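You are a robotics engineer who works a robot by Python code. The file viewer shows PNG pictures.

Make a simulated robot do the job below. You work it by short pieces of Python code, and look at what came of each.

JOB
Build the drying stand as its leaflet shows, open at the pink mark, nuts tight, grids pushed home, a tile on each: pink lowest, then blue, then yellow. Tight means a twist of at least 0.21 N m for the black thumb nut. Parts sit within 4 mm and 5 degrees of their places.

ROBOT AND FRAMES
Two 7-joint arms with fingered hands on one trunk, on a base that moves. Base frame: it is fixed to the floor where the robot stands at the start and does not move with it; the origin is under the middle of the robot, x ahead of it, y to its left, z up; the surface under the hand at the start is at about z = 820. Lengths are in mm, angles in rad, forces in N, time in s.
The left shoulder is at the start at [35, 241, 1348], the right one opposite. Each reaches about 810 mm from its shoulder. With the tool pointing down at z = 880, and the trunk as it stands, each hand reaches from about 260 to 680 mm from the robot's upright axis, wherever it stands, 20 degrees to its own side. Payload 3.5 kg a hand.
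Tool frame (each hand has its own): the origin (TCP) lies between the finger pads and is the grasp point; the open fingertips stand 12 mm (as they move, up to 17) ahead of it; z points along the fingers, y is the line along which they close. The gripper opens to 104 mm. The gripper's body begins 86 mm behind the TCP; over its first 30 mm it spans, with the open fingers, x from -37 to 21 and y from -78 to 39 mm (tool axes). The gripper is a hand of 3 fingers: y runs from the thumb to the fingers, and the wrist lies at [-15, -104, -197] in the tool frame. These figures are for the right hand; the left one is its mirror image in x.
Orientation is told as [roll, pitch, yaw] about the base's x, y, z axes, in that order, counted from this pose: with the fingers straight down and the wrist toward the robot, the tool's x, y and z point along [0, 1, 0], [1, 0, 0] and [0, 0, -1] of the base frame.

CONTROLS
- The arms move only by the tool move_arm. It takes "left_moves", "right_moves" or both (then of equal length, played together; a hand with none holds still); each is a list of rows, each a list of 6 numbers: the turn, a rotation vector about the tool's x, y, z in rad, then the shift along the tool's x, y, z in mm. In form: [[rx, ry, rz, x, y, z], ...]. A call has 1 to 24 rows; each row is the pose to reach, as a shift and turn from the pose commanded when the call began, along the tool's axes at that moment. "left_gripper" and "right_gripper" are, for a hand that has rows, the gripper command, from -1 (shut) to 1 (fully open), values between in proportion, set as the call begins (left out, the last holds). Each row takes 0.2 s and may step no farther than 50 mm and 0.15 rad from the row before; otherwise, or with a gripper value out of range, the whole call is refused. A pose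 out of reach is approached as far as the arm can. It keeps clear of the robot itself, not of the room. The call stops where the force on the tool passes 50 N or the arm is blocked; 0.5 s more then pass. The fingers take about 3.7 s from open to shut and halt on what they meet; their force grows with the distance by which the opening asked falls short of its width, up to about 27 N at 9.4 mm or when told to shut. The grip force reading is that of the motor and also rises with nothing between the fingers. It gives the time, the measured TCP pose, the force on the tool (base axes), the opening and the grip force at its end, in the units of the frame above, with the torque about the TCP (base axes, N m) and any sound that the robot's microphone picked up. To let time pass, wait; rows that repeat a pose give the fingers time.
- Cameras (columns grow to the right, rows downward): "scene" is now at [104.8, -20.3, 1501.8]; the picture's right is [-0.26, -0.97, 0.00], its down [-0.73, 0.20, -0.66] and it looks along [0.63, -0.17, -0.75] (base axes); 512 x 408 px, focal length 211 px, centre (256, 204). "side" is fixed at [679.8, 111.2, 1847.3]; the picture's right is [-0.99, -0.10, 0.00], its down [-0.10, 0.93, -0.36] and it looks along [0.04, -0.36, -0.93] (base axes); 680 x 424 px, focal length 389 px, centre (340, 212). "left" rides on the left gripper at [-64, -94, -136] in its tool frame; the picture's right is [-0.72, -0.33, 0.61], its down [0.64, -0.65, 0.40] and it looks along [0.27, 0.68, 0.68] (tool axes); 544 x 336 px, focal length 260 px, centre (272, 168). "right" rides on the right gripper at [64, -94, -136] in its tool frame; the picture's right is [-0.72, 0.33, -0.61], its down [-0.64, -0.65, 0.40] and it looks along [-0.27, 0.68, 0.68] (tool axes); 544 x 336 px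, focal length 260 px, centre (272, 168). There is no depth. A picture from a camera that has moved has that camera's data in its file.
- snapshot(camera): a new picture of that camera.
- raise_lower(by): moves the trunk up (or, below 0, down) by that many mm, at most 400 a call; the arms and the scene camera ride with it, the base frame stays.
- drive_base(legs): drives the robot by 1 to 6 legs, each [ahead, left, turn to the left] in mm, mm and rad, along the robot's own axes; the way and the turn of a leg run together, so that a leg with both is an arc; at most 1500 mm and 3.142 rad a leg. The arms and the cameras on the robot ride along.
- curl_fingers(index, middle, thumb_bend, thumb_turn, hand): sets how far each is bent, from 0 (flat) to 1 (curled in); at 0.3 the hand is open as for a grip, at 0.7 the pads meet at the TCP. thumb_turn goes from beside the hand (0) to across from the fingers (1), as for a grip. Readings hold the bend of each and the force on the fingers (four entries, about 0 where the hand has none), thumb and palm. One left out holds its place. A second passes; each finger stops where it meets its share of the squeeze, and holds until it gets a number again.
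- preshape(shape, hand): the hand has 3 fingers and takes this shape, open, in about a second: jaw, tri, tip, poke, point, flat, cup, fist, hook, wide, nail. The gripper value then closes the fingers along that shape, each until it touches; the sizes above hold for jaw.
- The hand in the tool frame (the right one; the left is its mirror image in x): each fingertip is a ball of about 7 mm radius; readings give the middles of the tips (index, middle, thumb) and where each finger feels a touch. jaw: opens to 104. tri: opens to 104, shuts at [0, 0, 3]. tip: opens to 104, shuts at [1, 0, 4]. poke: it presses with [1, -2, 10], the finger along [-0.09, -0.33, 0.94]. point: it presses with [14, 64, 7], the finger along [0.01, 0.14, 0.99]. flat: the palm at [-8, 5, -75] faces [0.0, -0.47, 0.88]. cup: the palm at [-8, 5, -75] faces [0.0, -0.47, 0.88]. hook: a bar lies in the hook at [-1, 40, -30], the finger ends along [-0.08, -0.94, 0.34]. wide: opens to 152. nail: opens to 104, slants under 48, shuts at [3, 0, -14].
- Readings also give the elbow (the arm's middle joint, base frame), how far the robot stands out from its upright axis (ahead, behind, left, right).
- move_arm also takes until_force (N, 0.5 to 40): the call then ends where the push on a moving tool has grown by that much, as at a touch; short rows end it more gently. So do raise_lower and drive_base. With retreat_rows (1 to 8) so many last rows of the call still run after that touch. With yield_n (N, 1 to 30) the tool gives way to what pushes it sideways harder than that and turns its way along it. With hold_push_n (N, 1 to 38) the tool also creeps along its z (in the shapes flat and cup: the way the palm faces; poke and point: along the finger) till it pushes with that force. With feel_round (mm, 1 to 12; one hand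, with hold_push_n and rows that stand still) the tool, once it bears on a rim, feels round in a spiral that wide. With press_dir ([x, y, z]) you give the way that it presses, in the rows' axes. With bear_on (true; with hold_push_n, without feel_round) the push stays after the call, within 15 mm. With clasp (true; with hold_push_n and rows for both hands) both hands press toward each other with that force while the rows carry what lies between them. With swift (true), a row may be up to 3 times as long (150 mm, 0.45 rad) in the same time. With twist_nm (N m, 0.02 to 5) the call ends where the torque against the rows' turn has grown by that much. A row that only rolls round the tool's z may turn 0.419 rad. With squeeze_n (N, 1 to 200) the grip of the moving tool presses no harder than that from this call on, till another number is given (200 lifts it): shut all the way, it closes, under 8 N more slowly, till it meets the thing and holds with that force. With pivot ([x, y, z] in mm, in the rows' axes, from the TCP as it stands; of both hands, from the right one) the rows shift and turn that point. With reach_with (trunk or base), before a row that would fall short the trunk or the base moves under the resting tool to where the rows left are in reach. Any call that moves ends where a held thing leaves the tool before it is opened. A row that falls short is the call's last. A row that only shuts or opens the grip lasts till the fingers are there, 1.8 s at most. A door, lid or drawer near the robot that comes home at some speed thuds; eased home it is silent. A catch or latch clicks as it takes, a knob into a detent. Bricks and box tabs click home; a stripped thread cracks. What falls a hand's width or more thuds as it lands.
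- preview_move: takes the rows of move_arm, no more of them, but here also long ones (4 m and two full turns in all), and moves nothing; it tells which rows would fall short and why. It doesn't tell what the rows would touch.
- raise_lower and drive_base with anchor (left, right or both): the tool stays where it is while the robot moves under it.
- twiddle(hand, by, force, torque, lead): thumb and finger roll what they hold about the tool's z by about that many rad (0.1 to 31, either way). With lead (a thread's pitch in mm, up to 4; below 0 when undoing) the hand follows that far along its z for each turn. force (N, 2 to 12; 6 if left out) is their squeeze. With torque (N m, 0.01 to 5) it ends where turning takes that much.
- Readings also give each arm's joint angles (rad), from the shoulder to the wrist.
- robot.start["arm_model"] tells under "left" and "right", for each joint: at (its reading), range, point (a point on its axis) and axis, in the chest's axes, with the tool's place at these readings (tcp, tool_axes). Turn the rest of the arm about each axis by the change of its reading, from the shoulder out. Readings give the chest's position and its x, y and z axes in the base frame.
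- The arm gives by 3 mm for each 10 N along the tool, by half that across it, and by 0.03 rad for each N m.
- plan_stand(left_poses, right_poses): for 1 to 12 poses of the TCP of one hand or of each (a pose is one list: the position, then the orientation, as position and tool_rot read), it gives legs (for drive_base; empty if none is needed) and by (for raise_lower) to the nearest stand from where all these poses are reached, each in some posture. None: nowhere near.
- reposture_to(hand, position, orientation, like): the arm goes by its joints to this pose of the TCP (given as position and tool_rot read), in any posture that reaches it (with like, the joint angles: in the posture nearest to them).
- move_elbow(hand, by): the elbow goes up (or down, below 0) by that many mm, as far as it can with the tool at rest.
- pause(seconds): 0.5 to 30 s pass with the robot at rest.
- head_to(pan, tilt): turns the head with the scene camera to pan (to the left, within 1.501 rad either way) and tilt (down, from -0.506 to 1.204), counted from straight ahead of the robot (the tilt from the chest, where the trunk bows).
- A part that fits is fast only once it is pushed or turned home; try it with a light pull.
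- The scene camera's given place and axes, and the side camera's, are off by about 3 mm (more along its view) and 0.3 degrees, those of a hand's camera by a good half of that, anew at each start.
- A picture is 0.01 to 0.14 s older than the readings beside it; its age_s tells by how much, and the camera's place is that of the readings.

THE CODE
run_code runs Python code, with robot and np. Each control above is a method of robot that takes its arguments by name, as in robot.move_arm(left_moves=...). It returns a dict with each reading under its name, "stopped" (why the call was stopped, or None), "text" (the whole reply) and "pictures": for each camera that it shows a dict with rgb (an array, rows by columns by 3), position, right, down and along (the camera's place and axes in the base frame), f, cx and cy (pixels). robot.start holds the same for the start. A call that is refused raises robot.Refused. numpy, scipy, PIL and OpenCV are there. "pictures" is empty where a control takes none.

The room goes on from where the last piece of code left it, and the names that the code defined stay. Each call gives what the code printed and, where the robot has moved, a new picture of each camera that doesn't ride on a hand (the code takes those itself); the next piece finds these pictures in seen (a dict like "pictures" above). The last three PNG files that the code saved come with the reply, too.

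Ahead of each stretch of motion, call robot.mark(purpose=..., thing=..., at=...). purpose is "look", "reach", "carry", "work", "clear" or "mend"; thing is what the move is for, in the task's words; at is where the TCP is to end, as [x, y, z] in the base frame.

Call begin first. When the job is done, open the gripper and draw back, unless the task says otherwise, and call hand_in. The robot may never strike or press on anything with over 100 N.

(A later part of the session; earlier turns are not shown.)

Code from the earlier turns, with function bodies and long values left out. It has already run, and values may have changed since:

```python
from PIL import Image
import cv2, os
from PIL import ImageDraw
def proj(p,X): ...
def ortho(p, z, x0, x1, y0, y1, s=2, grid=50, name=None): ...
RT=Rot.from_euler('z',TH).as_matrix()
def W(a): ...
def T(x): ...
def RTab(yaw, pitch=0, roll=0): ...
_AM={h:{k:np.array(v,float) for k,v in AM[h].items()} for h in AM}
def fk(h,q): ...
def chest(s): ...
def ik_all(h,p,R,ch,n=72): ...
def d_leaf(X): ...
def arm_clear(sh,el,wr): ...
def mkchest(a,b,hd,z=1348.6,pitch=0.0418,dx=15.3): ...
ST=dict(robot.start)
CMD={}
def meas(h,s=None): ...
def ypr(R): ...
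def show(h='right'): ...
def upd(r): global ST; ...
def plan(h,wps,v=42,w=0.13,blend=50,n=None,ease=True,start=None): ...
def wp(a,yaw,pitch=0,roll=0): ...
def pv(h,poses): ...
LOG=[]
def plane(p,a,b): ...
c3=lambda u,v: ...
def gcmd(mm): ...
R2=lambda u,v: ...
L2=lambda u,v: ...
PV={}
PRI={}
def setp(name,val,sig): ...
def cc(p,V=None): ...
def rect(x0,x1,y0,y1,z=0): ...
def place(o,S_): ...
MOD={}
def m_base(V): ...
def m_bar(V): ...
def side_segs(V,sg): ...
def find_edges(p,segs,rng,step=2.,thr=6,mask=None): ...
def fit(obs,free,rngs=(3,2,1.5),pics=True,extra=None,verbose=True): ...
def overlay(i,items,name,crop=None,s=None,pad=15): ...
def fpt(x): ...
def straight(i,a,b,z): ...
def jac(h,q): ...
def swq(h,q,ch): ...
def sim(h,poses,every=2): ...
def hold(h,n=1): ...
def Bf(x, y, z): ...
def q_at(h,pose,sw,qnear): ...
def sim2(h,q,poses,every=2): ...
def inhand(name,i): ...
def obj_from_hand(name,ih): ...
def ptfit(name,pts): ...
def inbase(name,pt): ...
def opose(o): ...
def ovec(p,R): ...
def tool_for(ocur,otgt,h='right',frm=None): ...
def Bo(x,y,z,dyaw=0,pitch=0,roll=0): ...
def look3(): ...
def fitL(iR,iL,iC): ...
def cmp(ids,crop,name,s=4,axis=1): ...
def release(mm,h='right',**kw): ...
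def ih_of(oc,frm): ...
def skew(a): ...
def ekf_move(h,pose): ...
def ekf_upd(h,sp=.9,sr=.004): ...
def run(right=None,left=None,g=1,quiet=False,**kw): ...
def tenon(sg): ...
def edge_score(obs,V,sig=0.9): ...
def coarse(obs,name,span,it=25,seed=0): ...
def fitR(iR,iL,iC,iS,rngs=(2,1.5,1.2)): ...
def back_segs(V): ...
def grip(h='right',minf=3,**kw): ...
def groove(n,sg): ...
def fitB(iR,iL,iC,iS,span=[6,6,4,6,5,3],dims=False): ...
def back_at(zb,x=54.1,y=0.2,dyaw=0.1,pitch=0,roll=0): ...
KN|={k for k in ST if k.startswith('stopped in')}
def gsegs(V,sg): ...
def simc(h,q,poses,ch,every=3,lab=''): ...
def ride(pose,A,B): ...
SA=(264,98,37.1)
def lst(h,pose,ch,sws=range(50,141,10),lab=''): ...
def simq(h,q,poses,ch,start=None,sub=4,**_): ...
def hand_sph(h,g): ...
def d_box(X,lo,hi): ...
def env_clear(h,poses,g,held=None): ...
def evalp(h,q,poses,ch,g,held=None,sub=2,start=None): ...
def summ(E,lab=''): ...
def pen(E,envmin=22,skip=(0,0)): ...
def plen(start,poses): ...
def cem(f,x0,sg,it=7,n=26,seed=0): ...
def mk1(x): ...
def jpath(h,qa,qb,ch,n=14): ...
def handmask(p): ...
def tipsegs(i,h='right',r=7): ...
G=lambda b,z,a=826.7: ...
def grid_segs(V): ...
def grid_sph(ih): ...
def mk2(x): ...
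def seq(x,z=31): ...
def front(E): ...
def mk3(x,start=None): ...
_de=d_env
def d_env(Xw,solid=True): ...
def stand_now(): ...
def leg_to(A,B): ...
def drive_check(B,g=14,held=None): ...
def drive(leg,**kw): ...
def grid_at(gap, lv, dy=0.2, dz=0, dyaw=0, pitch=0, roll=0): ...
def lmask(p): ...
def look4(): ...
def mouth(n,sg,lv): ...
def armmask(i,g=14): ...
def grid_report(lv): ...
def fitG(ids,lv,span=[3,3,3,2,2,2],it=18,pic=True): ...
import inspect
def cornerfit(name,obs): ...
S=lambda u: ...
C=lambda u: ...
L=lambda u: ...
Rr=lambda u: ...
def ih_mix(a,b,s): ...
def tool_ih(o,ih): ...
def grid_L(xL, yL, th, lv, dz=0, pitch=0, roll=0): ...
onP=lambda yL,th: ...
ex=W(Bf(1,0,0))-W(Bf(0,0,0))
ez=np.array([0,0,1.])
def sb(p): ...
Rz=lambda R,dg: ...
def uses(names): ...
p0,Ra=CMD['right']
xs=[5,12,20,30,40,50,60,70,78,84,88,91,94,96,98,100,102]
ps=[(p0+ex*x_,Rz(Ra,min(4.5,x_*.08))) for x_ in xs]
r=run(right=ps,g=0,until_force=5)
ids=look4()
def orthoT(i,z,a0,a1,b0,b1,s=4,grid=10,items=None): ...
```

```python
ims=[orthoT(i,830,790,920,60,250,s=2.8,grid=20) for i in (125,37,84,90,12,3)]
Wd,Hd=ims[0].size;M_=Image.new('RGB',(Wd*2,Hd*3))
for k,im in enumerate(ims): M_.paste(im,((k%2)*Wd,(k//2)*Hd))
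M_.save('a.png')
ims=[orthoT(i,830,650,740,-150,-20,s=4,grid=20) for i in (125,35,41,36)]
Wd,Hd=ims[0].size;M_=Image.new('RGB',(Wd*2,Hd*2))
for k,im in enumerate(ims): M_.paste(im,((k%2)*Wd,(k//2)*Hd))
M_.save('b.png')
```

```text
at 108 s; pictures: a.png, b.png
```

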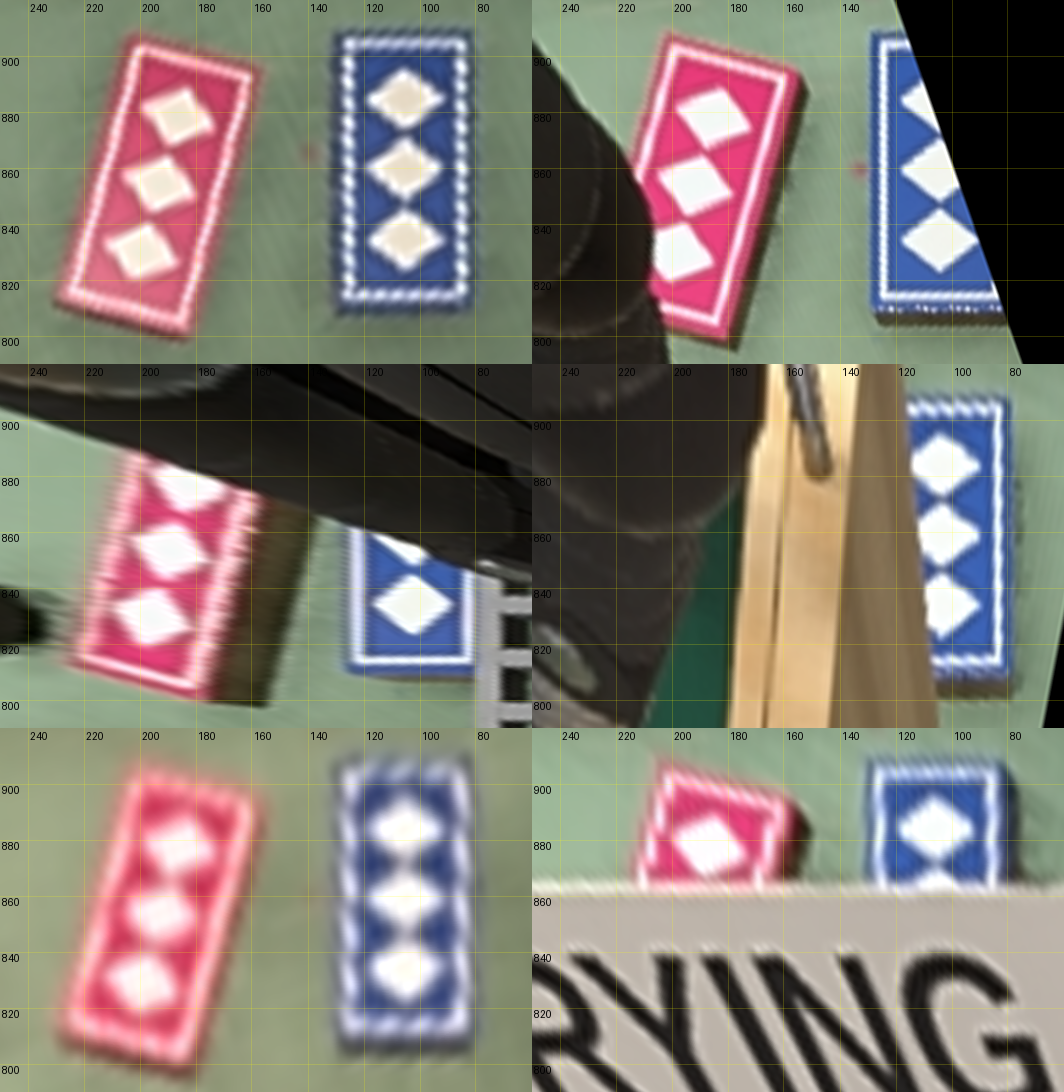

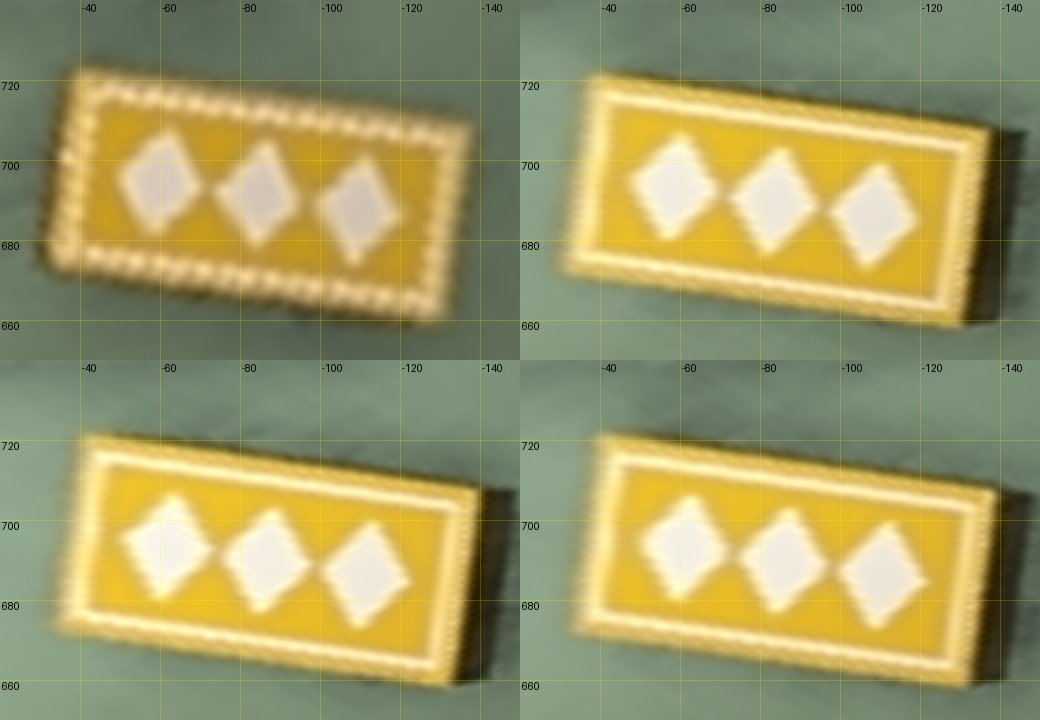

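```python
setp('dia',[25,11.8,14.2],[1,1,1])
def tile_segs(V):
    s=rect(-25,25,-50,50);pt_,a_,b_=V['dia']
    for k in (1,0,-1):
        Q=[[-b_,k*pt_,0],[0,k*pt_+a_,0],[b_,k*pt_,0],[0,k*pt_-a_,0]]
        s+=[[Q[j],Q[(j+1)%4]] for j in range(4)]
    return s+rect(-25,25,-50,50,-8)   # 0-3 top, 4-15 diamonds, 16-19 bottom
DIA=list(range(4,16))
for n_ in ['yellow','pink','blue','th']: MOD[n_]=(lambda n_:lambda V:place(V[n_],tile_segs(V)))(n_)
setp('pink',[854,193,828,75],[5,5,2,3]);setp('blue',[860,105,828,90],[5,5,2,3]);setp('yellow',[691,-84,828,-7.5],[5,5,2,3])
fit([(125,'pink',DIA),(125,'blue',DIA),(125,'yellow',DIA),(37,'pink',DIA[4:]),(37,'blue',DIA[:4]),(84,'pink',DIA[:8]),(84,'blue',DIA[:4]),(12,'pink',DIA),(12,'blue',DIA),(35,'yellow',DIA),(36,'yellow',DIA),(41,'yellow',DIA)],['pink','blue','yellow','dia'],rngs=(2,1.5,1),pics=False)
chA=mkchest(*SA)
for rl in (0,5,10):
    for nm in ['pink','blue']:
        o=PV[nm];P_=wp([o[0],o[1],836],o[3],0,rl);lst('right',P_,chA,sws=range(60,131,20),lab='%s roll %d'%(nm,rl))
        S_=hand_sph('right',64);X=P_[0]+S_[:,:3]@P_[1].T;dd=d_env(X)-S_[:,3];print('   env',np.round(dd.min()),dd.argmin(),np.round(T(X[-2])))
```

```text
pink [854.4, 192.62, 828.78, 75.03] +-[0.21, 0.27, 0.19, 0.66]
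blue [859.91, 104.93, 828.93, 90.56] +-[0.2, 0.23, 0.25, 0.56]
yellow [690.03, -85.05, 829.07, -8.27] +-[0.17, 0.23, 0.2, 0.44]
dia [25.07, 11.29, 14.88] +-[0.11, 0.19, 0.25]
rms [(125, 'pink', 0.12), (125, 'blue', 0.07), (125, 'yellow', 0.22), (37, 'blue', 0.08), (84, 'pink', 0.15), (84, 'blue', 0.12), (12, 'pink', 0.15), (12, 'blue', 0.08), (36, 'yellow', 0.17), (41, 'yellow', 0.14)]
pink roll 0 d 537 cam 191
    60 [ 0.62  0.57 -0.76  1.    1.27 -0.7  -0.71] m 0.96 clear 8
    80 [ 0.78  0.67 -1.17  1.    1.53 -0.53 -0.66] m 0.96 clear 47
    100 [ 0.99  0.7  -1.61  1.    1.88 -0.36 -0.71] m 0.96 clear 84
    120 [ 1.18  0.66 -2.04  1.    2.52 -0.22 -1.06] m 0.34 clear 116
   env -1.0 15 [765. 113. 979.]
blue roll 0 d 545 cam 206
    60 [ 0.54  0.67 -0.57  0.92  1.52 -0.95 -1.29] m 0.89 clear 10
    80 [ 0.68  0.78 -0.98  0.92  1.85 -0.79 -1.31] m 0.89 clear 44
    100 [ 0.88  0.83 -1.44  0.92  2.24 -0.64 -1.42] m 0.62 clear 80
    120 [ 1.1   0.81 -1.91  0.92  2.74 -0.55 -1.65] m 0.12 clear 111
   env 25.0 14 [795.   4. 979.]
pink roll 5 d 550 cam 198
    60 [ 0.67  0.55 -0.77  0.88  1.42 -0.76 -0.83] m 0.84 clear 16
    80 [ 0.81  0.63 -1.17  0.88  1.74 -0.61 -0.83] m 0.84 clear 49
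    100 [ 0.99  0.66 -1.59  0.88  2.15 -0.46 -0.94] m 0.71 clear 81
    120 [ 1.16  0.63 -2.01  0.88  2.73 -0.36 -1.23] m 0.13 clear 109
   env 12.0 15 [777. 110. 984.]
blue roll 5 d 560 cam 215
    60 [ 0.63  0.63 -0.62  0.76  1.6  -1.03 -1.35] m 0.73 clear 23
    80 [ 0.75  0.72 -1.02  0.76  1.94 -0.9  -1.38] m 0.73 clear 50
    100 [ 0.91  0.76 -1.45  0.76  2.33 -0.78 -1.47] m 0.53 clear 78
    120 [ 1.08  0.75 -1.89  0.76  2.77 -0.71 -1.64] m 0.09 clear 102
   env 8.0 14 [808.   4. 984.]
pink roll 10 d 563 cam 206
    60 [ 0.73  0.51 -0.78  0.72  1.57 -0.83 -0.95] m 0.69 clear 25
    80 [ 0.85  0.58 -1.17  0.72  1.92 -0.7  -0.98] m 0.69 clear 51
    100 [ 0.99  0.6  -1.58  0.72  2.34 -0.59 -1.09] m 0.52 clear 76
    120 [ 1.13  0.58 -1.99  0.72  2.84 -0.53 -1.3 ] m 0.03 clear 97
   env 25.0 15 [790. 106. 988.]
blue roll 10 d 576 cam 225
    60 [ 0.76  0.57 -0.68  0.51  1.68 -1.12 -1.45] m 0.47 clear 41
    80 [ 0.84  0.62 -1.07  0.51  2.04 -1.03 -1.48] m 0.47 clear 56
    100 [ 0.93  0.65 -1.46  0.51  2.41 -0.96 -1.54] m 0.45 clear 71
    120 [ 1.04  0.64 -1.87  0.51  2.8  -0.91 -1.64] m 0.06 clear 85
   env -9.0 14 [821.   5. 988.]
at 108 s; pictures: none, as the robot has not moved
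```

```python
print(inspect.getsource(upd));print(type(KN),len(KN))
seen_=set()
for i,p in (LOG.items() if isinstance(LOG,dict) else enumerate(LOG)):
    s=p['st'];k=round(s['right_finger_gap'])
    if k not in seen_: seen_.add(k);print(i,k,s['right_fingertips'],s['right_bend'],s['right_finger forces'][4])
print(KN[-1] if isinstance(KN,list) else list(KN)[:5])
def draw_sph(i,h,g,name,crop,s,idx=None):
    p=LOG[i];q=cc(p);P_=meas(h,p['st']);S_=hand_sph(h,g);X=P_[0]+S_[:,:3]@P_[1].T
    im=Image.fromarray(p['rgb']).crop(crop);im=im.resize((im.width*s,im.height*s),Image.BICUBIC);dd=ImageDraw.Draw(im)
    for k,(x_,r_) in enumerate(zip(X,S_[:,3])):
        if idx and k not in idx: continue
        v=x_-q['position'];v/=np.linalg.norm(v);a_=np.cross(v,[0,0,1.]);a_/=np.linalg.norm(a_);b_=np.cross(v,a_);th=np.linspace(0,6.29,30)
        u=(proj(q,x_+r_*(np.cos(th)[:,None]*a_+np.sin(th)[:,None]*b_))-crop[:2])*s;dd.line([tuple(z_) for z_ in u],fill=(255,255,0))
    im.save(name)
draw_sph(125,'right',14,'a.png',(320,280,470,400),7)
draw_sph(123,'right',14,'b.png',(180,0,330,130),7)
```

```text
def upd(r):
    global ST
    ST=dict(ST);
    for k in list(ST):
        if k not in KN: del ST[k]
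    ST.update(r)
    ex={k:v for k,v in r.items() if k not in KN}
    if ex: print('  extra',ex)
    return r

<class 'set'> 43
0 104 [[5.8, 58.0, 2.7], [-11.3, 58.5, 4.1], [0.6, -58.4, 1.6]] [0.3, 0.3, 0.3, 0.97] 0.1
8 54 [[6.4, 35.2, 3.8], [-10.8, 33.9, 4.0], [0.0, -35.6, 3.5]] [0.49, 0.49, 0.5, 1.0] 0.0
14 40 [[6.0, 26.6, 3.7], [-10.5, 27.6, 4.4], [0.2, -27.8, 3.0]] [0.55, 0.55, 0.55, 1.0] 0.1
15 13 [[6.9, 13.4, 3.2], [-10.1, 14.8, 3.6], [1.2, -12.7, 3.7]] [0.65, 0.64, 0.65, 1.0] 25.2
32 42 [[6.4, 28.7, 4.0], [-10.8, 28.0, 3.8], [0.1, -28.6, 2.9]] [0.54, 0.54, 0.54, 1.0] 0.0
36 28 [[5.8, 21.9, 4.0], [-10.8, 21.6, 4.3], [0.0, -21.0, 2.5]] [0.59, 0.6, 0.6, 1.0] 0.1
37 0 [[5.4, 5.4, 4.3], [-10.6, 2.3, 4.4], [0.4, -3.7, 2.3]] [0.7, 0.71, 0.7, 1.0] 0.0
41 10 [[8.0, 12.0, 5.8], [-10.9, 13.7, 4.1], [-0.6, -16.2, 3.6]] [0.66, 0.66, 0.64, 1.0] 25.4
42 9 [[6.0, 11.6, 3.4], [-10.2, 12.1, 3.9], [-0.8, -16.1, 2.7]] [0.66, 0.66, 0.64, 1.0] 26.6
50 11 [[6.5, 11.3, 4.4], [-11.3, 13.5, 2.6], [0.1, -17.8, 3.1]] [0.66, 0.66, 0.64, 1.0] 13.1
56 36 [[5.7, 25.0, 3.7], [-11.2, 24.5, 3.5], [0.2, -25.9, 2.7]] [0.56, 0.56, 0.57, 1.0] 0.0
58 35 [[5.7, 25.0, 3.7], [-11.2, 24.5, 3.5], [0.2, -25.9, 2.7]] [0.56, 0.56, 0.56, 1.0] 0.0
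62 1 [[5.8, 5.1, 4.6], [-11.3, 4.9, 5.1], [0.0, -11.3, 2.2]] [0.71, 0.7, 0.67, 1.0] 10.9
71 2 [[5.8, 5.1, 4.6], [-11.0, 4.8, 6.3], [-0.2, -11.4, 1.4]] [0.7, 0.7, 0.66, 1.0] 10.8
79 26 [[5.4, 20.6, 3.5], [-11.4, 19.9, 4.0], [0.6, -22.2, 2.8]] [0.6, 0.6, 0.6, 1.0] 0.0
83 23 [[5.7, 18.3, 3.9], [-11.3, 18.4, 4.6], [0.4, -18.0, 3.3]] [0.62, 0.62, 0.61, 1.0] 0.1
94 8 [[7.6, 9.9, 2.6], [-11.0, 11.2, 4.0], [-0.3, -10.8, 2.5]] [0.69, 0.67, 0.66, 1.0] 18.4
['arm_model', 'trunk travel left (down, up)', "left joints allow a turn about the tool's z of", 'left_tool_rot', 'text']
at 108 s; pictures: a.png, b.png
```

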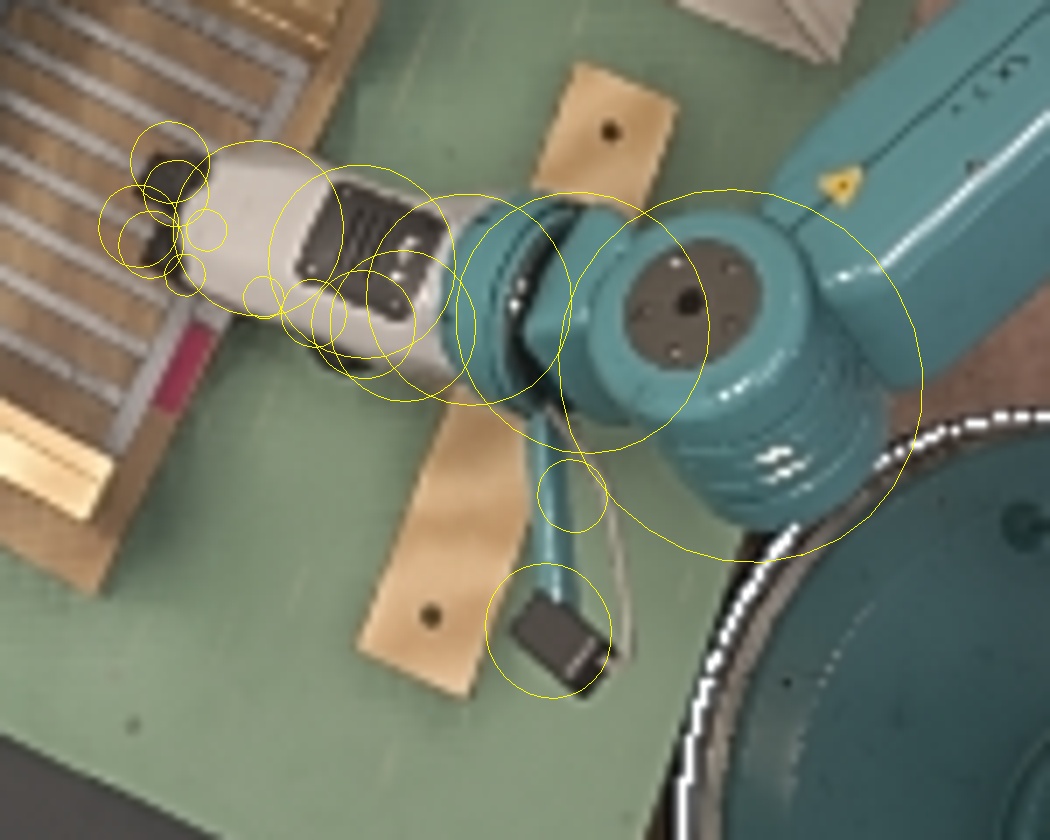

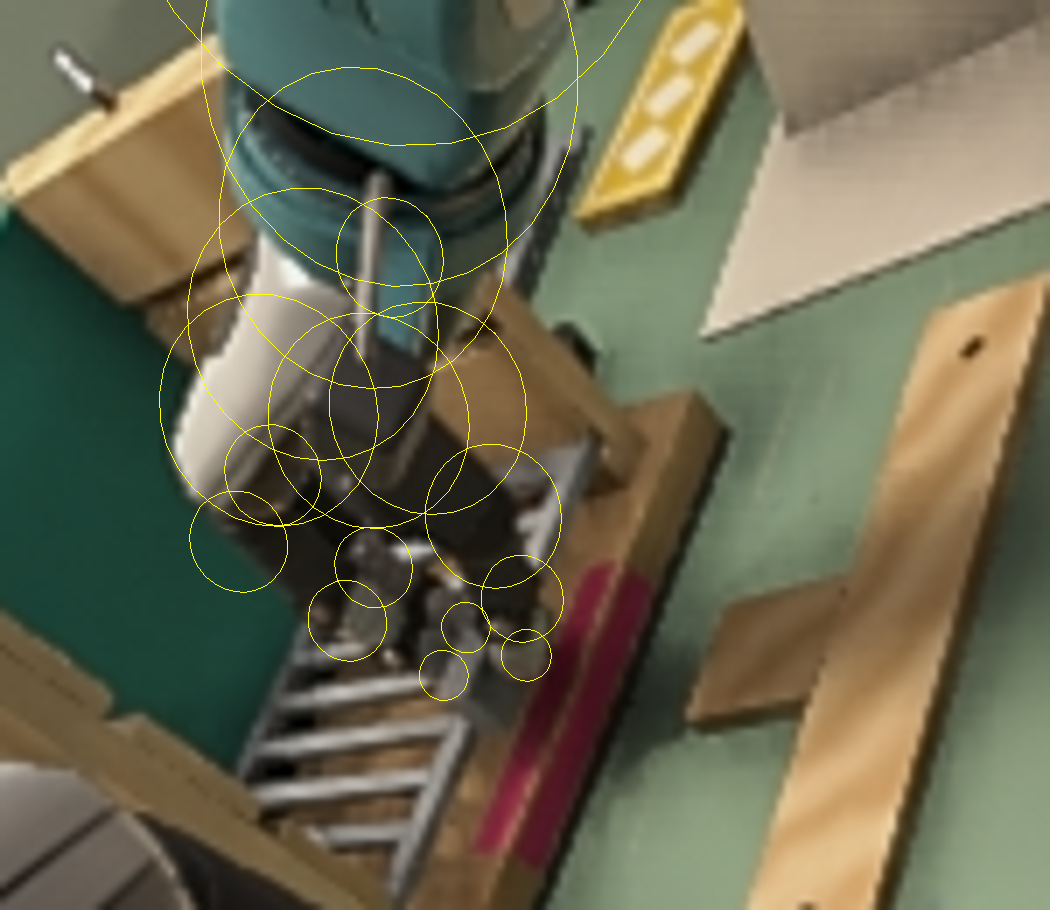

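```python
def tile_sph(ih):
    pts=[(x_,y_,-4) for x_ in (-21,0,21) for y_ in (-46,-23,0,23,46)]
    return np.concatenate([ih[0]+np.array(pts,float)@ih[1].T,np.full((len(pts),1),6.)],1)
def tile_grip(nm,z,off=0,pitch=-1,roll=0,dyaw=0,dy=0):
    o=PV[nm];R=RTab(o[3]+dyaw,pitch,roll);Rf=RTab(o[3]+dyaw)
    return W([o[0],o[1],z])-off*Rf[:,0]+dy*Rf[:,1],R
def tile_at(lv,dz=0,x=-6.5,y=0,pitch=0,roll=0,dyaw=0): return Bo(x,y,PV['gr'][lv]+2.3+8.5+dz,dyaw,pitch,roll)
Gp=lambda z:tile_grip('pink',z,off=11,roll=2)
S_=hand_sph('right',62);P_=Gp(831);print('env at pick',np.round(d_env(P_[0]+S_[:,:3]@P_[1].T)-S_[:,3])[-4:])
iht=ih_of(PV['pink'],Gp(831));HT=tile_sph(iht)
QA=wp([862,186,1052],75,-1,2);SBn=stand_now();QB=ride(QA,SA,SBn);print(T(QB[0]),ypr(QB[1]))
p0,Ra=CMD['right']
P1=plan('right',[(p0+ez*40,Ra),wp([615,205,1000],12,-8,2),wp([625,180,1052],35,-4,2),QB],blend=[30,50,40])
E=evalp('right',ST['right_joint angles'],P1,chest(ST),60);summ(E,'lift');qB=E['q'][-1];print(np.round(E['env']))
P2=plan('right',[Gp(1000),Gp(831)],start=QA)
P3=plan('right',[Gp(1040),tool_ih(tile_at(0,170,x=-15,pitch=-3),iht),tool_ih(tile_at(0,1,pitch=-3),iht)],start=Gp(831),blend=60)
for sw in (70,80,90,100):
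    s=q_at('right',QB,sw,qB);print(sw,np.round(s[0],2),'elbow z',round(s[2][2]),'from',round((fk('right',qB)[2][3]@chest(ST)[1].T+chest(ST)[0])[2]))
    E=evalp('right',s[0],P2,chA,62,start=QA);summ(E,' down')
    E=evalp('right',E['q'][-1],P3,chA,50,HT,start=Gp(831));summ(E,' carry')
print(np.round(E['env']),np.round(E['cl']))
```

```text
env at pick [48. 43. 15. 60.]
[ 648.913   94.114 1052.   ] [52.768 -1.     2.   ]
lift n=10 sw 52..72 dmax 461 leaf 97 env 17 margin 0.67 q6max -0.97 sing2 0.61 maxdq 0.32 [ 0.95  0.96 -0.93  1.55  1.39 -0.98 -0.24]
[37. 43. 43. 45. 52. 52. 52. 56. 59. 55. 51. 49. 44. 42. 39. 39. 30. 20. 18. 17.]
70 [ 0.91  0.94 -0.87  1.55  1.36 -1.01 -0.25] elbow z 1235 from 1242
 down n=7 sw 70..66 dmax 551 leaf 24 env 14 margin 0.82 q6max -0.66 sing2 0.65 maxdq 0.18 [ 0.71  0.58 -0.89  0.86  1.51 -0.66 -0.86]
 carry n=20 sw 68..88 dmax 539 leaf 2 env -3 margin 0.00 q6max -0.68 sing2 0.58 maxdq 0.30 [ 1.01  0.52 -1.88  1.83  0.3  -1.66  2.36]
80 [ 1.09  1.   -1.15  1.55  1.47 -0.89 -0.22] elbow z 1265 from 1242
 down n=7 sw 80..77 dmax 551 leaf 43 env 14 margin 0.82 q6max -0.58 sing2 0.59 maxdq 0.18 [ 0.79  0.62 -1.12  0.86  1.7  -0.58 -0.87]
 carry n=20 sw 80..90 dmax 539 leaf 5 env -3 margin 0.04 q6max -0.58 sing2 0.51 maxdq 0.33 [ 1.04  0.51 -1.92  1.83  0.33 -1.65  2.39]
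90 [ 1.3   1.03 -1.46  1.55  1.59 -0.76 -0.22] elbow z 1296 from 1242
 down n=7 sw 90..88 dmax 551 leaf 60 env 14 margin 0.82 q6max -0.49 sing2 0.56 maxdq 0.20 [ 0.87  0.64 -1.34  0.86  1.9  -0.5  -0.91]
 carry n=20 sw 91..93 dmax 539 leaf 11 env -3 margin 0.09 q6max -0.49 sing2 0.49 maxdq 0.37 [ 1.09  0.49 -1.98  1.83  0.37 -1.63  2.44]
100 [ 1.53  1.03 -1.79  1.55  1.72 -0.63 -0.23] elbow z 1327 from 1242
 down n=7 sw 101..96 dmax 551 leaf 73 env 14 margin 0.77 q6max -0.41 sing2 0.57 maxdq 0.20 [ 0.95  0.65 -1.52  0.86  2.08 -0.44 -0.96]
 carry n=20 sw 100..94 dmax 539 leaf 12 env -3 margin 0.12 q6max -0.41 sing2 0.51 maxdq 0.44 [ 1.09  0.49 -1.99  1.83  0.37 -1.63  2.44]
[15. 15. 18. 30. 41. 41. 41. 41. 42. 44. 45. 44. 38. 34. 30. 28. 28. 28. 28. 28. 28. 29. 29. 29. 29. 30. 31. 31. 32. 33. 25. 23.  6.  2.  1. -1. -2. -3. -3.
 -3.] [ 94. 126. 154. 175. 192. 204. 186. 163. 143. 127. 117. 112. 112. 118. 116.  97.  68.  42.  19.  12.]
at 108 s; pictures: none, as the robot has not moved
```

```python
def stand_for_sh(sa,sb_,hd,h='right'):
    c,Rc=mkchest(0,0,hd);s=T(fk(h,np.zeros(7))[2][1]@Rc.T+c);return (sa-s[0],sb_-s[1],hd)
def best(h,pose,ch,lo=20,hi=140):
    k=ik_all(h,*pose,ch)
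    if k is None: return None
    o=[(min(x[1]/.3,arm_clear(k['sh'],x[2],k['wr'])/40),x[3],x[1],arm_clear(k['sh'],x[2],k['wr'])) for x in k['sol'] if x[0][5]<0 and lo<x[3]<hi]
    return (max(o),k['d']) if o else None
PL=[tool_ih(tile_at(lv,1,pitch=-3),iht) for lv in range(3)]
for sa in (400,425,450):
    for sb_ in (-140,-74,-10,50,110):
        st=stand_for_sh(sa,sb_,37);ch=mkchest(*st);o=[best('right',p_,ch) for p_ in [Gp(831),PL[0],PL[1]]]
        print(sa,sb_,np.round(st),' | '.join('-' if b is None else 'd%d sw%d m%.2f cl%d'%(b[1],*b[0][1:]) for b in o))
print(_AM['right']['range'])
```

```text
400 -140 [227.  31.  37.] - | d457 sw120 m0.24 cl35 | d428 sw109 m0.42 cl52
400 -74 [227.  97.  37.] d581 sw99 m0.32 cl39 | d413 sw114 m0.28 cl34 | d382 sw109 m0.38 cl55
400 -10 [227. 161.  37.] d567 sw99 m0.50 cl51 | d378 sw114 m0.27 cl36 | d343 sw104 m0.42 cl48
400 50 [227. 221.  37.] d561 sw104 m0.39 cl56 | d352 sw20 m0.47 cl34 | d314 sw109 m0.31 cl52
400 110 [227. 281.  37.] d561 sw104 m0.38 cl52 | d335 sw24 m0.40 cl52 | d295 sw114 m0.23 cl52
425 -140 [252.  31.  37.] - | d448 sw114 m0.29 cl33 | d419 sw109 m0.40 cl55
425 -74 [252.  97.  37.] d561 sw99 m0.61 cl67 | d404 sw114 m0.25 cl40 | d372 sw104 m0.39 cl52
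425 -10 [252. 161.  37.] d547 sw104 m0.52 cl76 | d368 sw109 m0.31 cl35 | d332 sw104 m0.36 cl52
425 50 [252. 221.  37.] d540 sw104 m0.51 cl72 | d341 sw114 m0.24 cl38 | d302 sw109 m0.26 cl55
425 110 [252. 281.  37.] d540 sw104 m0.48 cl65 | d323 sw24 m0.35 cl47 | d282 sw114 m0.18 cl53
450 -140 [277.  31.  37.] d564 sw99 m0.66 cl78 | d441 sw114 m0.27 cl38 | d412 sw104 m0.40 cl53
450 -74 [277.  97.  37.] d542 sw104 m0.68 cl96 | d396 sw109 m0.29 cl39 | d363 sw104 m0.34 cl57
450 -10 [277. 161.  37.] d527 sw104 m0.69 cl95 | d359 sw104 m0.34 cl35 | d322 sw104 m0.30 cl58
450 50 [277. 221.  37.] d520 sw104 m0.64 cl87 | d332 sw109 m0.27 cl38 | d292 sw109 m0.22 cl60
450 110 [277. 281.  37.] d521 sw104 m0.58 cl77 | d314 sw20 m0.31 cl47 | d271 sw114 m0.14 cl57
[[-1.152  2.967]
 [-0.401  2.566]
 [-2.566  2.566]
 [ 0.035  2.513]
 [-2.862  2.862]
 [-2.007  2.007]
 [-3.002  3.002]]
at 108 s; pictures: none, as the robot has not moved
```

```python
def q_sw(h,pose,sw,qnear,ch):
    k=ik_all(h,*pose,ch);s=[x for x in k['sol'] if abs(x[3]-sw)<2.6 and x[0][5]<0]
    return min(s,key=lambda x:np.linalg.norm(x[0]-qnear))
hov=tool_ih(tile_at(0,150,x=-15,pitch=-3),iht)
P3a=plan('right',[Gp(1045),tool_ih(tile_at(0,175,x=-10,pitch=-3,dyaw=5),iht),hov],start=Gp(831),blend=[60,20])
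P3b=plan('right',[PL[0]],start=hov)
for st in [SA,(285,130,37),(285,165,37),(300,190,37),(275,150,45)]:
    ch=mkchest(*st);print(st)
    for sw in (75,110):
        s=q_sw('right',QA,sw,qB,ch)
        E=evalp('right',s[0],P2,ch,62,start=QA);summ(E,' down')
        E=evalp('right',E['q'][-1],P3a,ch,50,HT,start=Gp(831));summ(E,' carry');qh=E['q'][-1]
        E=evalp('right',qh,P3b,ch,50,HT,start=hov);summ(E,' place')
    for sw in (110,120):
        try:
            s=q_sw('right',hov,sw,qh,ch);E=evalp('right',s[0],P3b,ch,50,HT,start=hov);summ(E,'   raised')
        except Exception as e: print('   none',sw)
```

```text
(264, 98, 37.1)
 down n=7 sw 75..72 dmax 551 leaf 33 env 14 margin 0.82 q6max -0.62 sing2 0.62 maxdq 0.18 [ 0.74  0.6  -1.    0.86  1.6  -0.62 -0.86]
 carry n=17 sw 74..91 dmax 539 leaf 45 env 14 margin 0.00 q6max -0.63 sing2 0.53 maxdq 0.31 [ 1.34  0.59 -1.82  2.23  0.64 -1.92  2.39]
 place n=5 sw 93..96 dmax 399 leaf 16 env -3 margin 0.14 q6max -1.62 sing2 1.00 maxdq 0.12 [ 1.13  0.48 -2.03  1.83  0.39 -1.62  2.47]
 down n=7 sw 111..102 dmax 551 leaf 82 env 14 margin 0.48 q6max -0.34 sing2 0.61 maxdq 0.18 [ 1.    0.65 -1.65  0.86  2.23 -0.4  -1.02]
 carry n=17 sw 106..100 dmax 539 leaf 103 env 14 margin 0.17 q6max -0.34 sing2 0.57 maxdq 0.60 [ 1.49  0.54 -1.98  2.23  0.74 -1.83  2.51]
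 place n=5 sw 100..103 dmax 399 leaf 27 env -3 margin 0.21 q6max -1.57 sing2 1.04 maxdq 0.12 [ 1.22  0.43 -2.15  1.83  0.47 -1.57  2.57]
   raised n=5 sw 110..113 dmax 399 leaf 40 env -3 margin 0.26 q6max -1.51 sing2 1.11 maxdq 0.12 [ 1.33  0.35 -2.3   1.83  0.56 -1.51  2.69]
   raised n=5 sw 120..122 dmax 399 leaf 52 env -3 margin 0.13 q6max -1.43 sing2 1.21 maxdq 0.12 [ 1.42  0.26 -2.44  1.83  0.64 -1.43  2.8 ]
(285, 130, 37)
 down n=7 sw 75..73 dmax 527 leaf 39 env 14 margin 0.85 q6max -0.60 sing2 0.52 maxdq 0.15 [ 0.62  0.72 -0.93  1.07  1.5  -0.6  -0.75]
 carry n=17 sw 75..90 dmax 514 leaf 50 env 14 margin 0.00 q6max -0.62 sing2 0.45 maxdq 0.33 [ 1.33  0.62 -1.87  2.36  0.62 -1.99  2.47]
 place n=5 sw 97..101 dmax 374 leaf 32 env -3 margin 0.12 q6max -1.65 sing2 0.99 maxdq 0.15 [ 1.18  0.49 -2.17  1.95  0.4  -1.65  2.62]
 down n=7 sw 111..107 dmax 527 leaf 107 env 14 margin 0.40 q6max -0.26 sing2 0.50 maxdq 0.18 [ 1.    0.79 -1.71  1.07  2.17 -0.3  -0.94]
 carry n=17 sw 110..100 dmax 514 leaf 114 env 14 margin 0.08 q6max -0.26 sing2 0.45 maxdq 0.51 [ 1.49  0.57 -2.04  2.36  0.72 -1.89  2.61]
 place n=5 sw 100..104 dmax 374 leaf 37 env -3 margin 0.15 q6max -1.63 sing2 1.01 maxdq 0.12 [ 1.22  0.46 -2.22  1.95  0.43 -1.63  2.66]
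   raised n=5 sw 110..113 dmax 374 leaf 49 env -3 margin 0.20 q6max -1.57 sing2 1.09 maxdq 0.12 [ 1.32  0.38 -2.36  1.95  0.52 -1.57  2.78]
   raised n=5 sw 120..119 dmax 374 leaf 57 env -3 margin 0.12 q6max -1.52 sing2 1.19 maxdq 0.12 [ 1.38  0.31 -2.45  1.95  0.57 -1.52  2.86]
(285, 165, 37)
 down n=7 sw 75..72 dmax 521 leaf 28 env 14 margin 0.81 q6max -0.65 sing2 0.46 maxdq 0.15 [ 0.5   0.77 -0.79  1.13  1.5  -0.65 -0.82]
 carry n=17 sw 73..82 dmax 507 leaf 35 env 14 margin 0.00 q6max -0.66 sing2 0.36 maxdq 0.31 [ 1.12  0.77 -1.71  2.46  0.44 -2.01  2.32]
 place n=5 sw 94..100 dmax 355 leaf 31 env -3 margin 0.07 q6max -1.67 sing2 0.86 maxdq 0.28 [ 1.12  0.6  -2.15  2.03  0.29 -1.67  2.59]
 down n=7 sw 112..110 dmax 521 leaf 111 env 14 margin 0.33 q6max -0.26 sing2 0.41 maxdq 0.18 [ 0.98  0.87 -1.72  1.13  2.29 -0.3  -1.08]
 carry n=17 sw 112..102 dmax 507 leaf 114 env 14 margin 0.00 q6max -0.25 sing2 0.32 maxdq 0.51 [ 1.51  0.66 -2.11  2.46  0.66 -1.89  2.63]
 place n=5 sw 103..107 dmax 355 leaf 41 env -3 margin 0.10 q6max -1.63 sing2 0.92 maxdq 0.12 [ 1.22  0.54 -2.28  2.03  0.37 -1.63  2.7 ]
   raised n=5 sw 110..114 dmax 355 leaf 52 env -3 margin 0.10 q6max -1.59 sing2 1.00 maxdq 0.12 [ 1.31  0.47 -2.4   2.03  0.43 -1.59  2.81]
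   raised n=5 sw 120..118 dmax 355 leaf 56 env -3 margin 0.10 q6max -1.57 sing2 1.10 maxdq 0.12 [ 1.34  0.43 -2.45  2.03  0.46 -1.57  2.85]
(300, 190, 37)
 down n=7 sw 75..70 dmax 505 leaf 21 env 14 margin 0.72 q6max -0.68 sing2 0.41 maxdq 0.14 [ 0.36  0.8  -0.63  1.24  1.43 -0.68 -0.81]
 carry n=17 sw 71..75 dmax 492 leaf 15 env 14 margin 0.00 q6max -0.70 sing2 0.30 maxdq 0.29 [ 0.91  0.82 -1.57  2.51  0.29 -2.01  2.22]
 place n=5 sw 86..101 dmax 338 leaf 37 env -3 margin 0.00 q6max -1.71 sing2 0.78 maxdq 0.29 [ 1.11  0.63 -2.21  2.1   0.25 -1.71  2.65]
 down n=7 sw 112..113 dmax 505 leaf 125 env 14 margin 0.20 q6max -0.21 sing2 0.33 maxdq 0.21 [ 0.96  0.96 -1.74  1.24  2.32 -0.25 -1.11]
 carry n=17 sw 115..107 dmax 492 leaf 114 env 14 margin 0.00 q6max -0.21 sing2 0.21 maxdq 0.48 [ 1.58  0.64 -2.25  2.51  0.66 -1.89  2.77]
 place n=5 sw 108..113 dmax 338 leaf 55 env -3 margin 0.01 q6max -1.65 sing2 0.95 maxdq 0.13 [ 1.27  0.51 -2.41  2.1   0.36 -1.65  2.84]
   none 110
   none 120
(275, 150, 45)
 down n=7 sw 74..66 dmax 510 leaf 16 env 14 margin 0.74 q6max -0.70 sing2 0.39 maxdq 0.14 [ 0.25  0.79 -0.43  1.21  1.39 -0.7  -0.8 ]
 carry n=17 sw 68..75 dmax 496 leaf 15 env 14 margin 0.00 q6max -0.72 sing2 0.29 maxdq 0.30 [ 0.87  0.88 -1.46  2.51  0.34 -2.01  2.25]
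 place n=5 sw 86..99 dmax 346 leaf 35 env -3 margin 0.00 q6max -1.70 sing2 0.70 maxdq 0.30 [ 1.06  0.72 -2.1   2.07  0.28 -1.7   2.63]
 down n=7 sw 111..115 dmax 510 leaf 129 env 14 margin 0.12 q6max -0.19 sing2 0.23 maxdq 0.24 [ 0.91  1.03 -1.69  1.21  2.42 -0.23 -1.16]
 carry n=17 sw 117..105 dmax 496 leaf 114 env 14 margin 0.00 q6max -0.18 sing2 0.11 maxdq 0.44 [ 1.55  0.76 -2.19  2.51  0.68 -1.89  2.74]
 place n=5 sw 106..111 dmax 346 leaf 53 env -3 margin 0.05 q6max -1.64 sing2 0.83 maxdq 0.13 [ 1.24  0.62 -2.33  2.07  0.4  -1.64  2.82]
   raised n=5 sw 110..116 dmax 346 leaf 59 env -3 margin 0.05 q6max -1.61 sing2 0.88 maxdq 0.13 [ 1.3   0.57 -2.41  2.07  0.44 -1.61  2.88]
   raised n=5 sw 115..116 dmax 346 leaf 59 env -3 margin 0.05 q6max -1.61 sing2 0.93 maxdq 0.13 [ 1.3   0.57 -2.41  2.07  0.44 -1.61  2.88]
at 108 s; pictures: none, as the robot has not moved
```

```python
SA2=(285,112,37);chA2=mkchest(*SA2)
QA=wp([862,186,1060],75,-1,2);QB=ride(QA,SA2,SBn);print(T(QB[0]),ypr(QB[1]))
P1=plan('right',[(p0+ez*40,Ra),wp([612,205,1000],12,-8,2),wp([612,170,1060],35,-4,2),QB],blend=[30,50,40],v=40)
E=evalp('right',ST['right_joint angles'],P1,chest(ST),60);summ(E,'lift');qB=E['q'][-1]
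P2=plan('right',[Gp(1000),Gp(831)],start=QA)
E=evalp('right',qB,P2,chA2,62,start=QA);summ(E,' down');qP=E['q'][-1]
def mkT(x,lv=0,G=Gp,ih=None,dz=12,start=None):
    ih=ih or iht;a=T(G(900)[0]);y_=ypr(G(900)[1])
    return plan('right',[G(880),wp([a[0]+x[0],a[1]+x[1],x[2]],y_[0]+x[3],x[4],x[5]),tool_ih(Bo(x[6],x[7],x[8],x[9],x[10],x[11]),ih),tool_ih(tile_at(lv,70,x=-16,pitch=-4,dyaw=x[12]),ih),tool_ih(tile_at(lv,dz,x=-13,pitch=-3),ih)],start=start or G(831),blend=[20,60,60,30],v=38,w=.12)
def fT(x):
    Pp=mkT(x);E=evalp('right',qP,Pp,chA2,50,HT,start=Gp(831))
    return pen(E,20,(5,8))+plen(Gp(831),Pp)+.1*np.clip(abs(x[[4,5,10,11]])-6,0,None).sum()
import time;t0=time.time()
XT=cem(fT,[0,0,1045,0,0,2,-12,0,205,25,-4,0,5],[8,12,8,8,4,4,6,6,8,8,4,4,4],it=7);print(time.time()-t0)
E=evalp('right',qP,mkT(XT),chA2,50,HT,start=Gp(831));summ(E);print(np.round(E['env']),np.round(E['cl']),np.round(E['mg'],2))
```

```text
[ 624.438   90.082 1060.   ] [52.868 -1.     2.   ]
lift n=10 sw 52..74 dmax 461 leaf 106 env -5 margin 0.62 q6max -0.97 sing2 0.54 maxdq 0.30 [ 0.91  1.03 -0.92  1.68  1.37 -0.98 -0.17]
 down n=7 sw 74..73 dmax 532 leaf 43 env 14 margin 0.86 q6max -0.59 sing2 0.56 maxdq 0.16 [ 0.66  0.68 -0.98  1.04  1.5  -0.59 -0.73]
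cem 27.0 [  -1.    7. 1042.  -18.    3.    3.  -17.   -4.  200.    6.   -3.   -3.   -7.]
8.50710678100586
 n=19 sw 75..100 dmax 520 leaf 35 env 3 margin 0.00 q6max -0.61 sing2 0.58 maxdq 0.32 [ 1.2   0.43 -2.15  1.94  0.45 -1.67  2.62]
[15. 15. 16. 25. 38. 39. 38. 36. 35. 33. 36. 39. 43. 41. 36. 32. 30. 30. 29. 29. 29. 29. 30. 31. 32. 32. 31. 30. 23. 22. 11.  8.  7.  7.  6.  4.  4.  3.] [ 53.  70.  85.  99. 111. 120. 120. 114. 105.  95.  83.  68.  93.  96.  93.  84.  63.  42.  35.] [1.1  1.21 1.09 0.98 0.88 0.75 0.62 0.5  0.39 0.31 0.24 0.15 0.04 0.   0.01 0.12 0.18 0.29 0.33]
at 108 s; pictures: none, as the robot has not moved
```

```python
SA2=(275,104,37);chA2=mkchest(*SA2)
QA=wp([852,222,1060],72,-1,2);QB=ride(QA,SA2,SBn);print(T(QB[0]),ypr(QB[1]))
P1=plan('right',[(p0+ez*40,Ra),wp([614,203,1000],14,-8,2),wp([622,178,1060],35,-4,2),QB],blend=[30,50,40],v=38,w=.12)
E=evalp('right',ST['right_joint angles'],P1,chest(ST),60);summ(E,'lift');qB=E['q'][-1]
s=q_sw('right',QA,95,qB,chA2);print('elbow up by',s[2][2]-(fk('right',qB)[2][3]@chest(ST)[1].T+chest(ST)[0])[2])
P2=plan('right',[Gp(1010),Gp(831)],start=QA)
E=evalp('right',s[0],P2,chA2,62,start=QA);summ(E,' down');qP=E['q'][-1]
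XT=cem(fT,[0,0,1045,0,0,2,-12,0,205,25,-4,0,5],[8,12,8,8,4,4,6,6,8,8,4,4,4],it=9)
E=evalp('right',qP,mkT(XT),chA2,50,HT,start=Gp(831));summ(E);print(np.round(E['env']),np.round(E['cl']),np.round(E['mg'],2))
```

```text
[ 641.015  130.84  1060.   ] [49.868 -1.     2.   ]
lift n=11 sw 52..70 dmax 463 leaf 105 env 35 margin 0.65 q6max -1.00 sing2 0.67 maxdq 0.24 [ 0.97  0.9  -0.95  1.63  1.25 -1.01 -0.03]
elbow up by 78.42294572065157
 down n=7 sw 95..95 dmax 542 leaf 79 env 14 margin 0.90 q6max -0.41 sing2 0.57 maxdq 0.21 [ 0.91  0.7  -1.48  0.95  1.95 -0.42 -0.86]
cem 23.1 [   5.    6. 1039.  -10.    6.    0.  -10.    0.  195.    3.   -6.   -7.   -5.]
 n=20 sw 98..103 dmax 530 leaf 36 env 3 margin 0.11 q6max -0.40 sing2 0.58 maxdq 0.30 [ 1.24  0.41 -2.17  1.9   0.49 -1.63  2.62]
[15. 15. 16. 26. 40. 39. 38. 37. 35. 34. 37. 40. 44. 41. 34. 29. 25. 23. 22. 21. 21. 21. 21. 21. 21. 23. 26. 29. 29. 29. 23. 24. 10.  6.  6.  7.  5.  4.  4.
  3.] [ 96. 126. 155. 175. 188. 197. 199. 182. 161. 145. 133. 126. 126. 122. 128. 116.  89.  64.  43.  36.] [0.97 0.91 0.81 0.77 0.77 0.76 0.73 0.61 0.51 0.43 0.36 0.32 0.29 0.15 0.11 0.12 0.16 0.24 0.34 0.38]
at 108 s; pictures: none, as the robot has not moved
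```

```python
robot.mark(purpose='clear',thing='first grid',at=(p0+ez*40).tolist())
release(26)
robot.mark(purpose='reach',thing='pink tile',at=Gp(831)[0].tolist())
r=run(right=P1,right_gripper=gcmd(62))
ids=look4();idsK=ids
r=upd(robot.move_elbow(hand='right',by=78));show();ekf_upd('right')
leg,cl=drive_check(SA2,62);assert cl>20
drive(leg)
draw_sph(ids[1],'right',62,'a.png',(100,0,330,130),5)
print(r['right_fingertips'])
```

```text
right t=109.5 tab [619.7 209.2 872.9] ypr [ -3.7 -11.4   2.9] F [0.6 0.5 0.7] M [-0.03 -0.04  0.  ] gap 25.3 grip 0.1 ff [0.0, 0.1, 0.0, 0.0, 0.0, 0.1]
   q [0.567, 0.41, -1.033, 1.436, -0.171, -1.122, 1.422] swivel 53 d 475 clear 101 chest z 1348.1 stopped None
  off by [ 0.665 -1.119  1.773]
right t=112.1 tab [ 641.7  129.7 1061.8] ypr [49.7 -1.4  2.2] F [-0.4  0.2 -0.8] M [ 0.03 -0.01  0.01] gap 61.4 grip 0.1 ff [0.0, 0.1, 0.0, 0.1, 0.0, 0.0]
   q [0.953, 0.904, -0.929, 1.632, 1.246, -1.012, -0.033] swivel 70 d 440 clear 107 chest z 1348.1 stopped None
right t=113.5 tab [ 642.   129.4 1061.3] ypr [49.6 -1.   1.9] F [-0.1 -0.4 -0.3] M [-0.    0.01 -0.01] gap 61.4 grip 0.0 ff [0.0, 0.1, 0.0, 0.0, 0.0, 0.0]
   q [1.433, 0.986, -1.618, 1.63, 1.45, -0.716, 0.065] swivel 94 d 440 clear 107 chest z 1348.1 stopped None
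drive [ 63.1 237.6  14.9] -> (275, 104, 37) [ 132.95 -214.11    0.39] {'right': 27, 'left': 130, 'arm': 107}
stand [275.5 108.7  37. ] None
right t=115.7 tab [ 852.4  226.5 1060.6] ypr [71.9 -0.9  1.9] F [ 0.  -0.1 -0.3] M [0. 0. 0.] gap 61.4 grip 0.1 ff [0.0, 0.1, 0.1, 0.0, 0.0, 0.1]
   q [1.431, 0.986, -1.616, 1.628, 1.452, -0.719, 0.061] swivel 94 d 440 clear 190 chest z 1347.9 stopped None
[[5.6, 38.1, 4.8], [-11.3, 36.8, 4.0], [-0.7, -38.3, 3.0]]
at 116 s; pictures: scene, side, a.png
```

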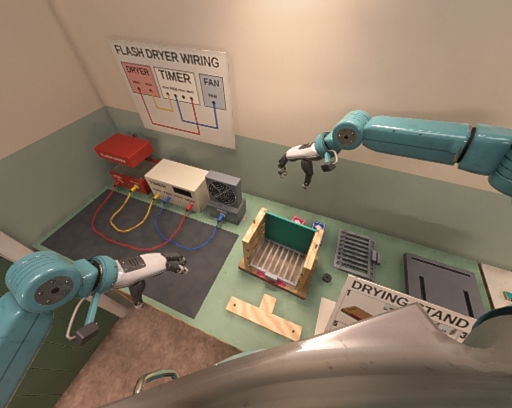

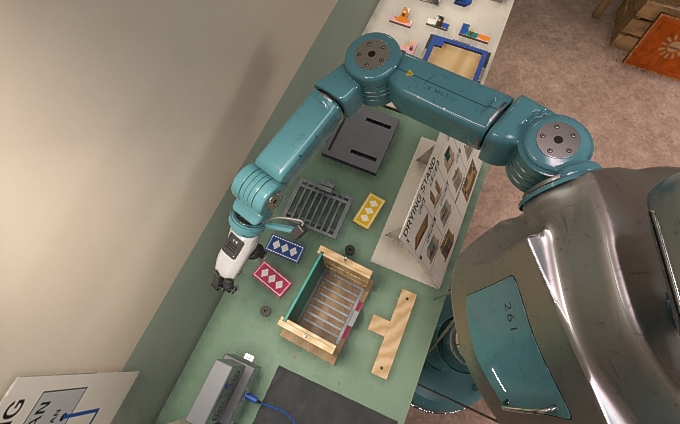

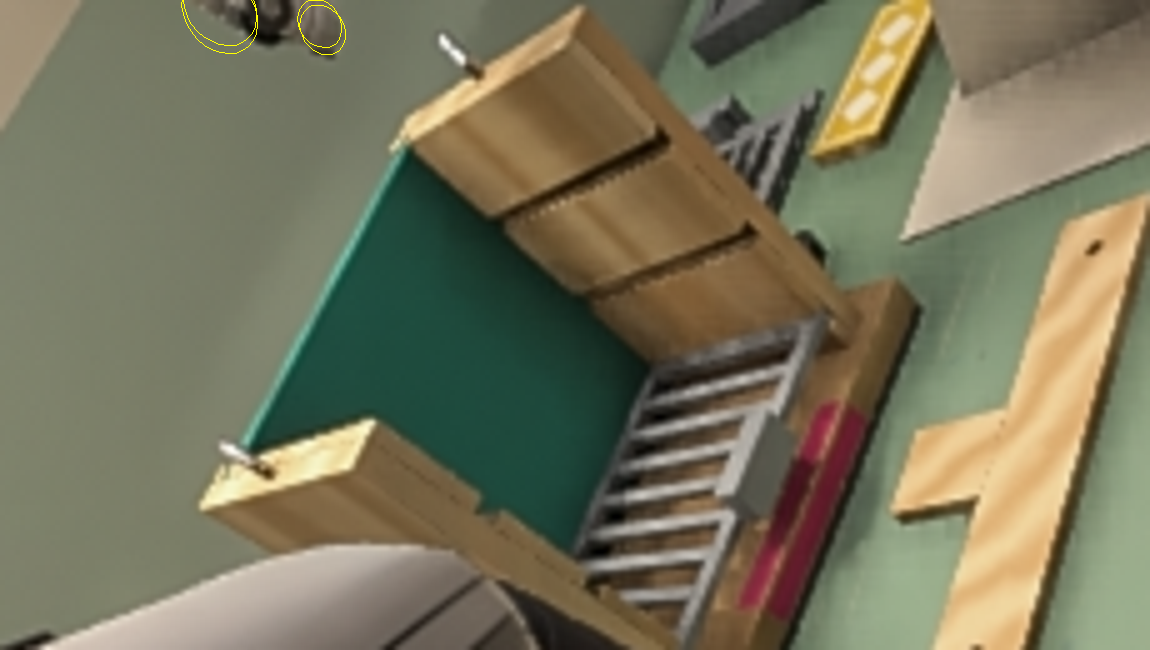

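```python
ids=look4()
def tool_ortho(i,h,x0,name,yr=(-90,90),zr=(-160,20),s=5):
    p=LOG[i];q=cc(p);P_=meas(h,p['st']);ys=np.arange(yr[0],yr[1],1/s);zs=np.arange(zr[0],zr[1],1/s)
    X=P_[0]+np.stack([np.full((len(zs),len(ys)),x0),np.repeat(ys[None],len(zs),0),np.repeat(zs[:,None],len(ys),1)],-1)@P_[1].T
    uv=proj(q,X).astype(np.float32);im=Image.fromarray(cv2.remap(p['rgb'],uv[...,0]-.5,uv[...,1]-.5,cv2.INTER_CUBIC));dd=ImageDraw.Draw(im,'RGBA')
    for y_ in range(yr[0],yr[1],10): dd.line([((y_-yr[0])*s,0),((y_-yr[0])*s,im.height)],fill=(255,255,0,60));dd.text(((y_-yr[0])*s,0),str(y_),fill=(255,0,0))
    for z_ in range(zr[0],zr[1],10): dd.line([(0,(z_-zr[0])*s),(im.width,(z_-zr[0])*s)],fill=(255,255,0,60));dd.text((0,(z_-zr[0])*s),str(z_),fill=(255,0,0))
    print('view dir in tool',np.round(P_[1].T@(P_[0]-q['position'])));im.save(name)
tool_ortho(ids[2],'right',0,'a.png');tool_ortho(idsK[2],'right',0,'b.png');draw_sph(ids[3],'right',62,'c.png',(195,200,315,310),9)
```

```text
view dir in tool [-453.  213.  428.]
view dir in tool [-454.  208.  426.]
at 116 s; pictures: a.png, b.png, c.png
```

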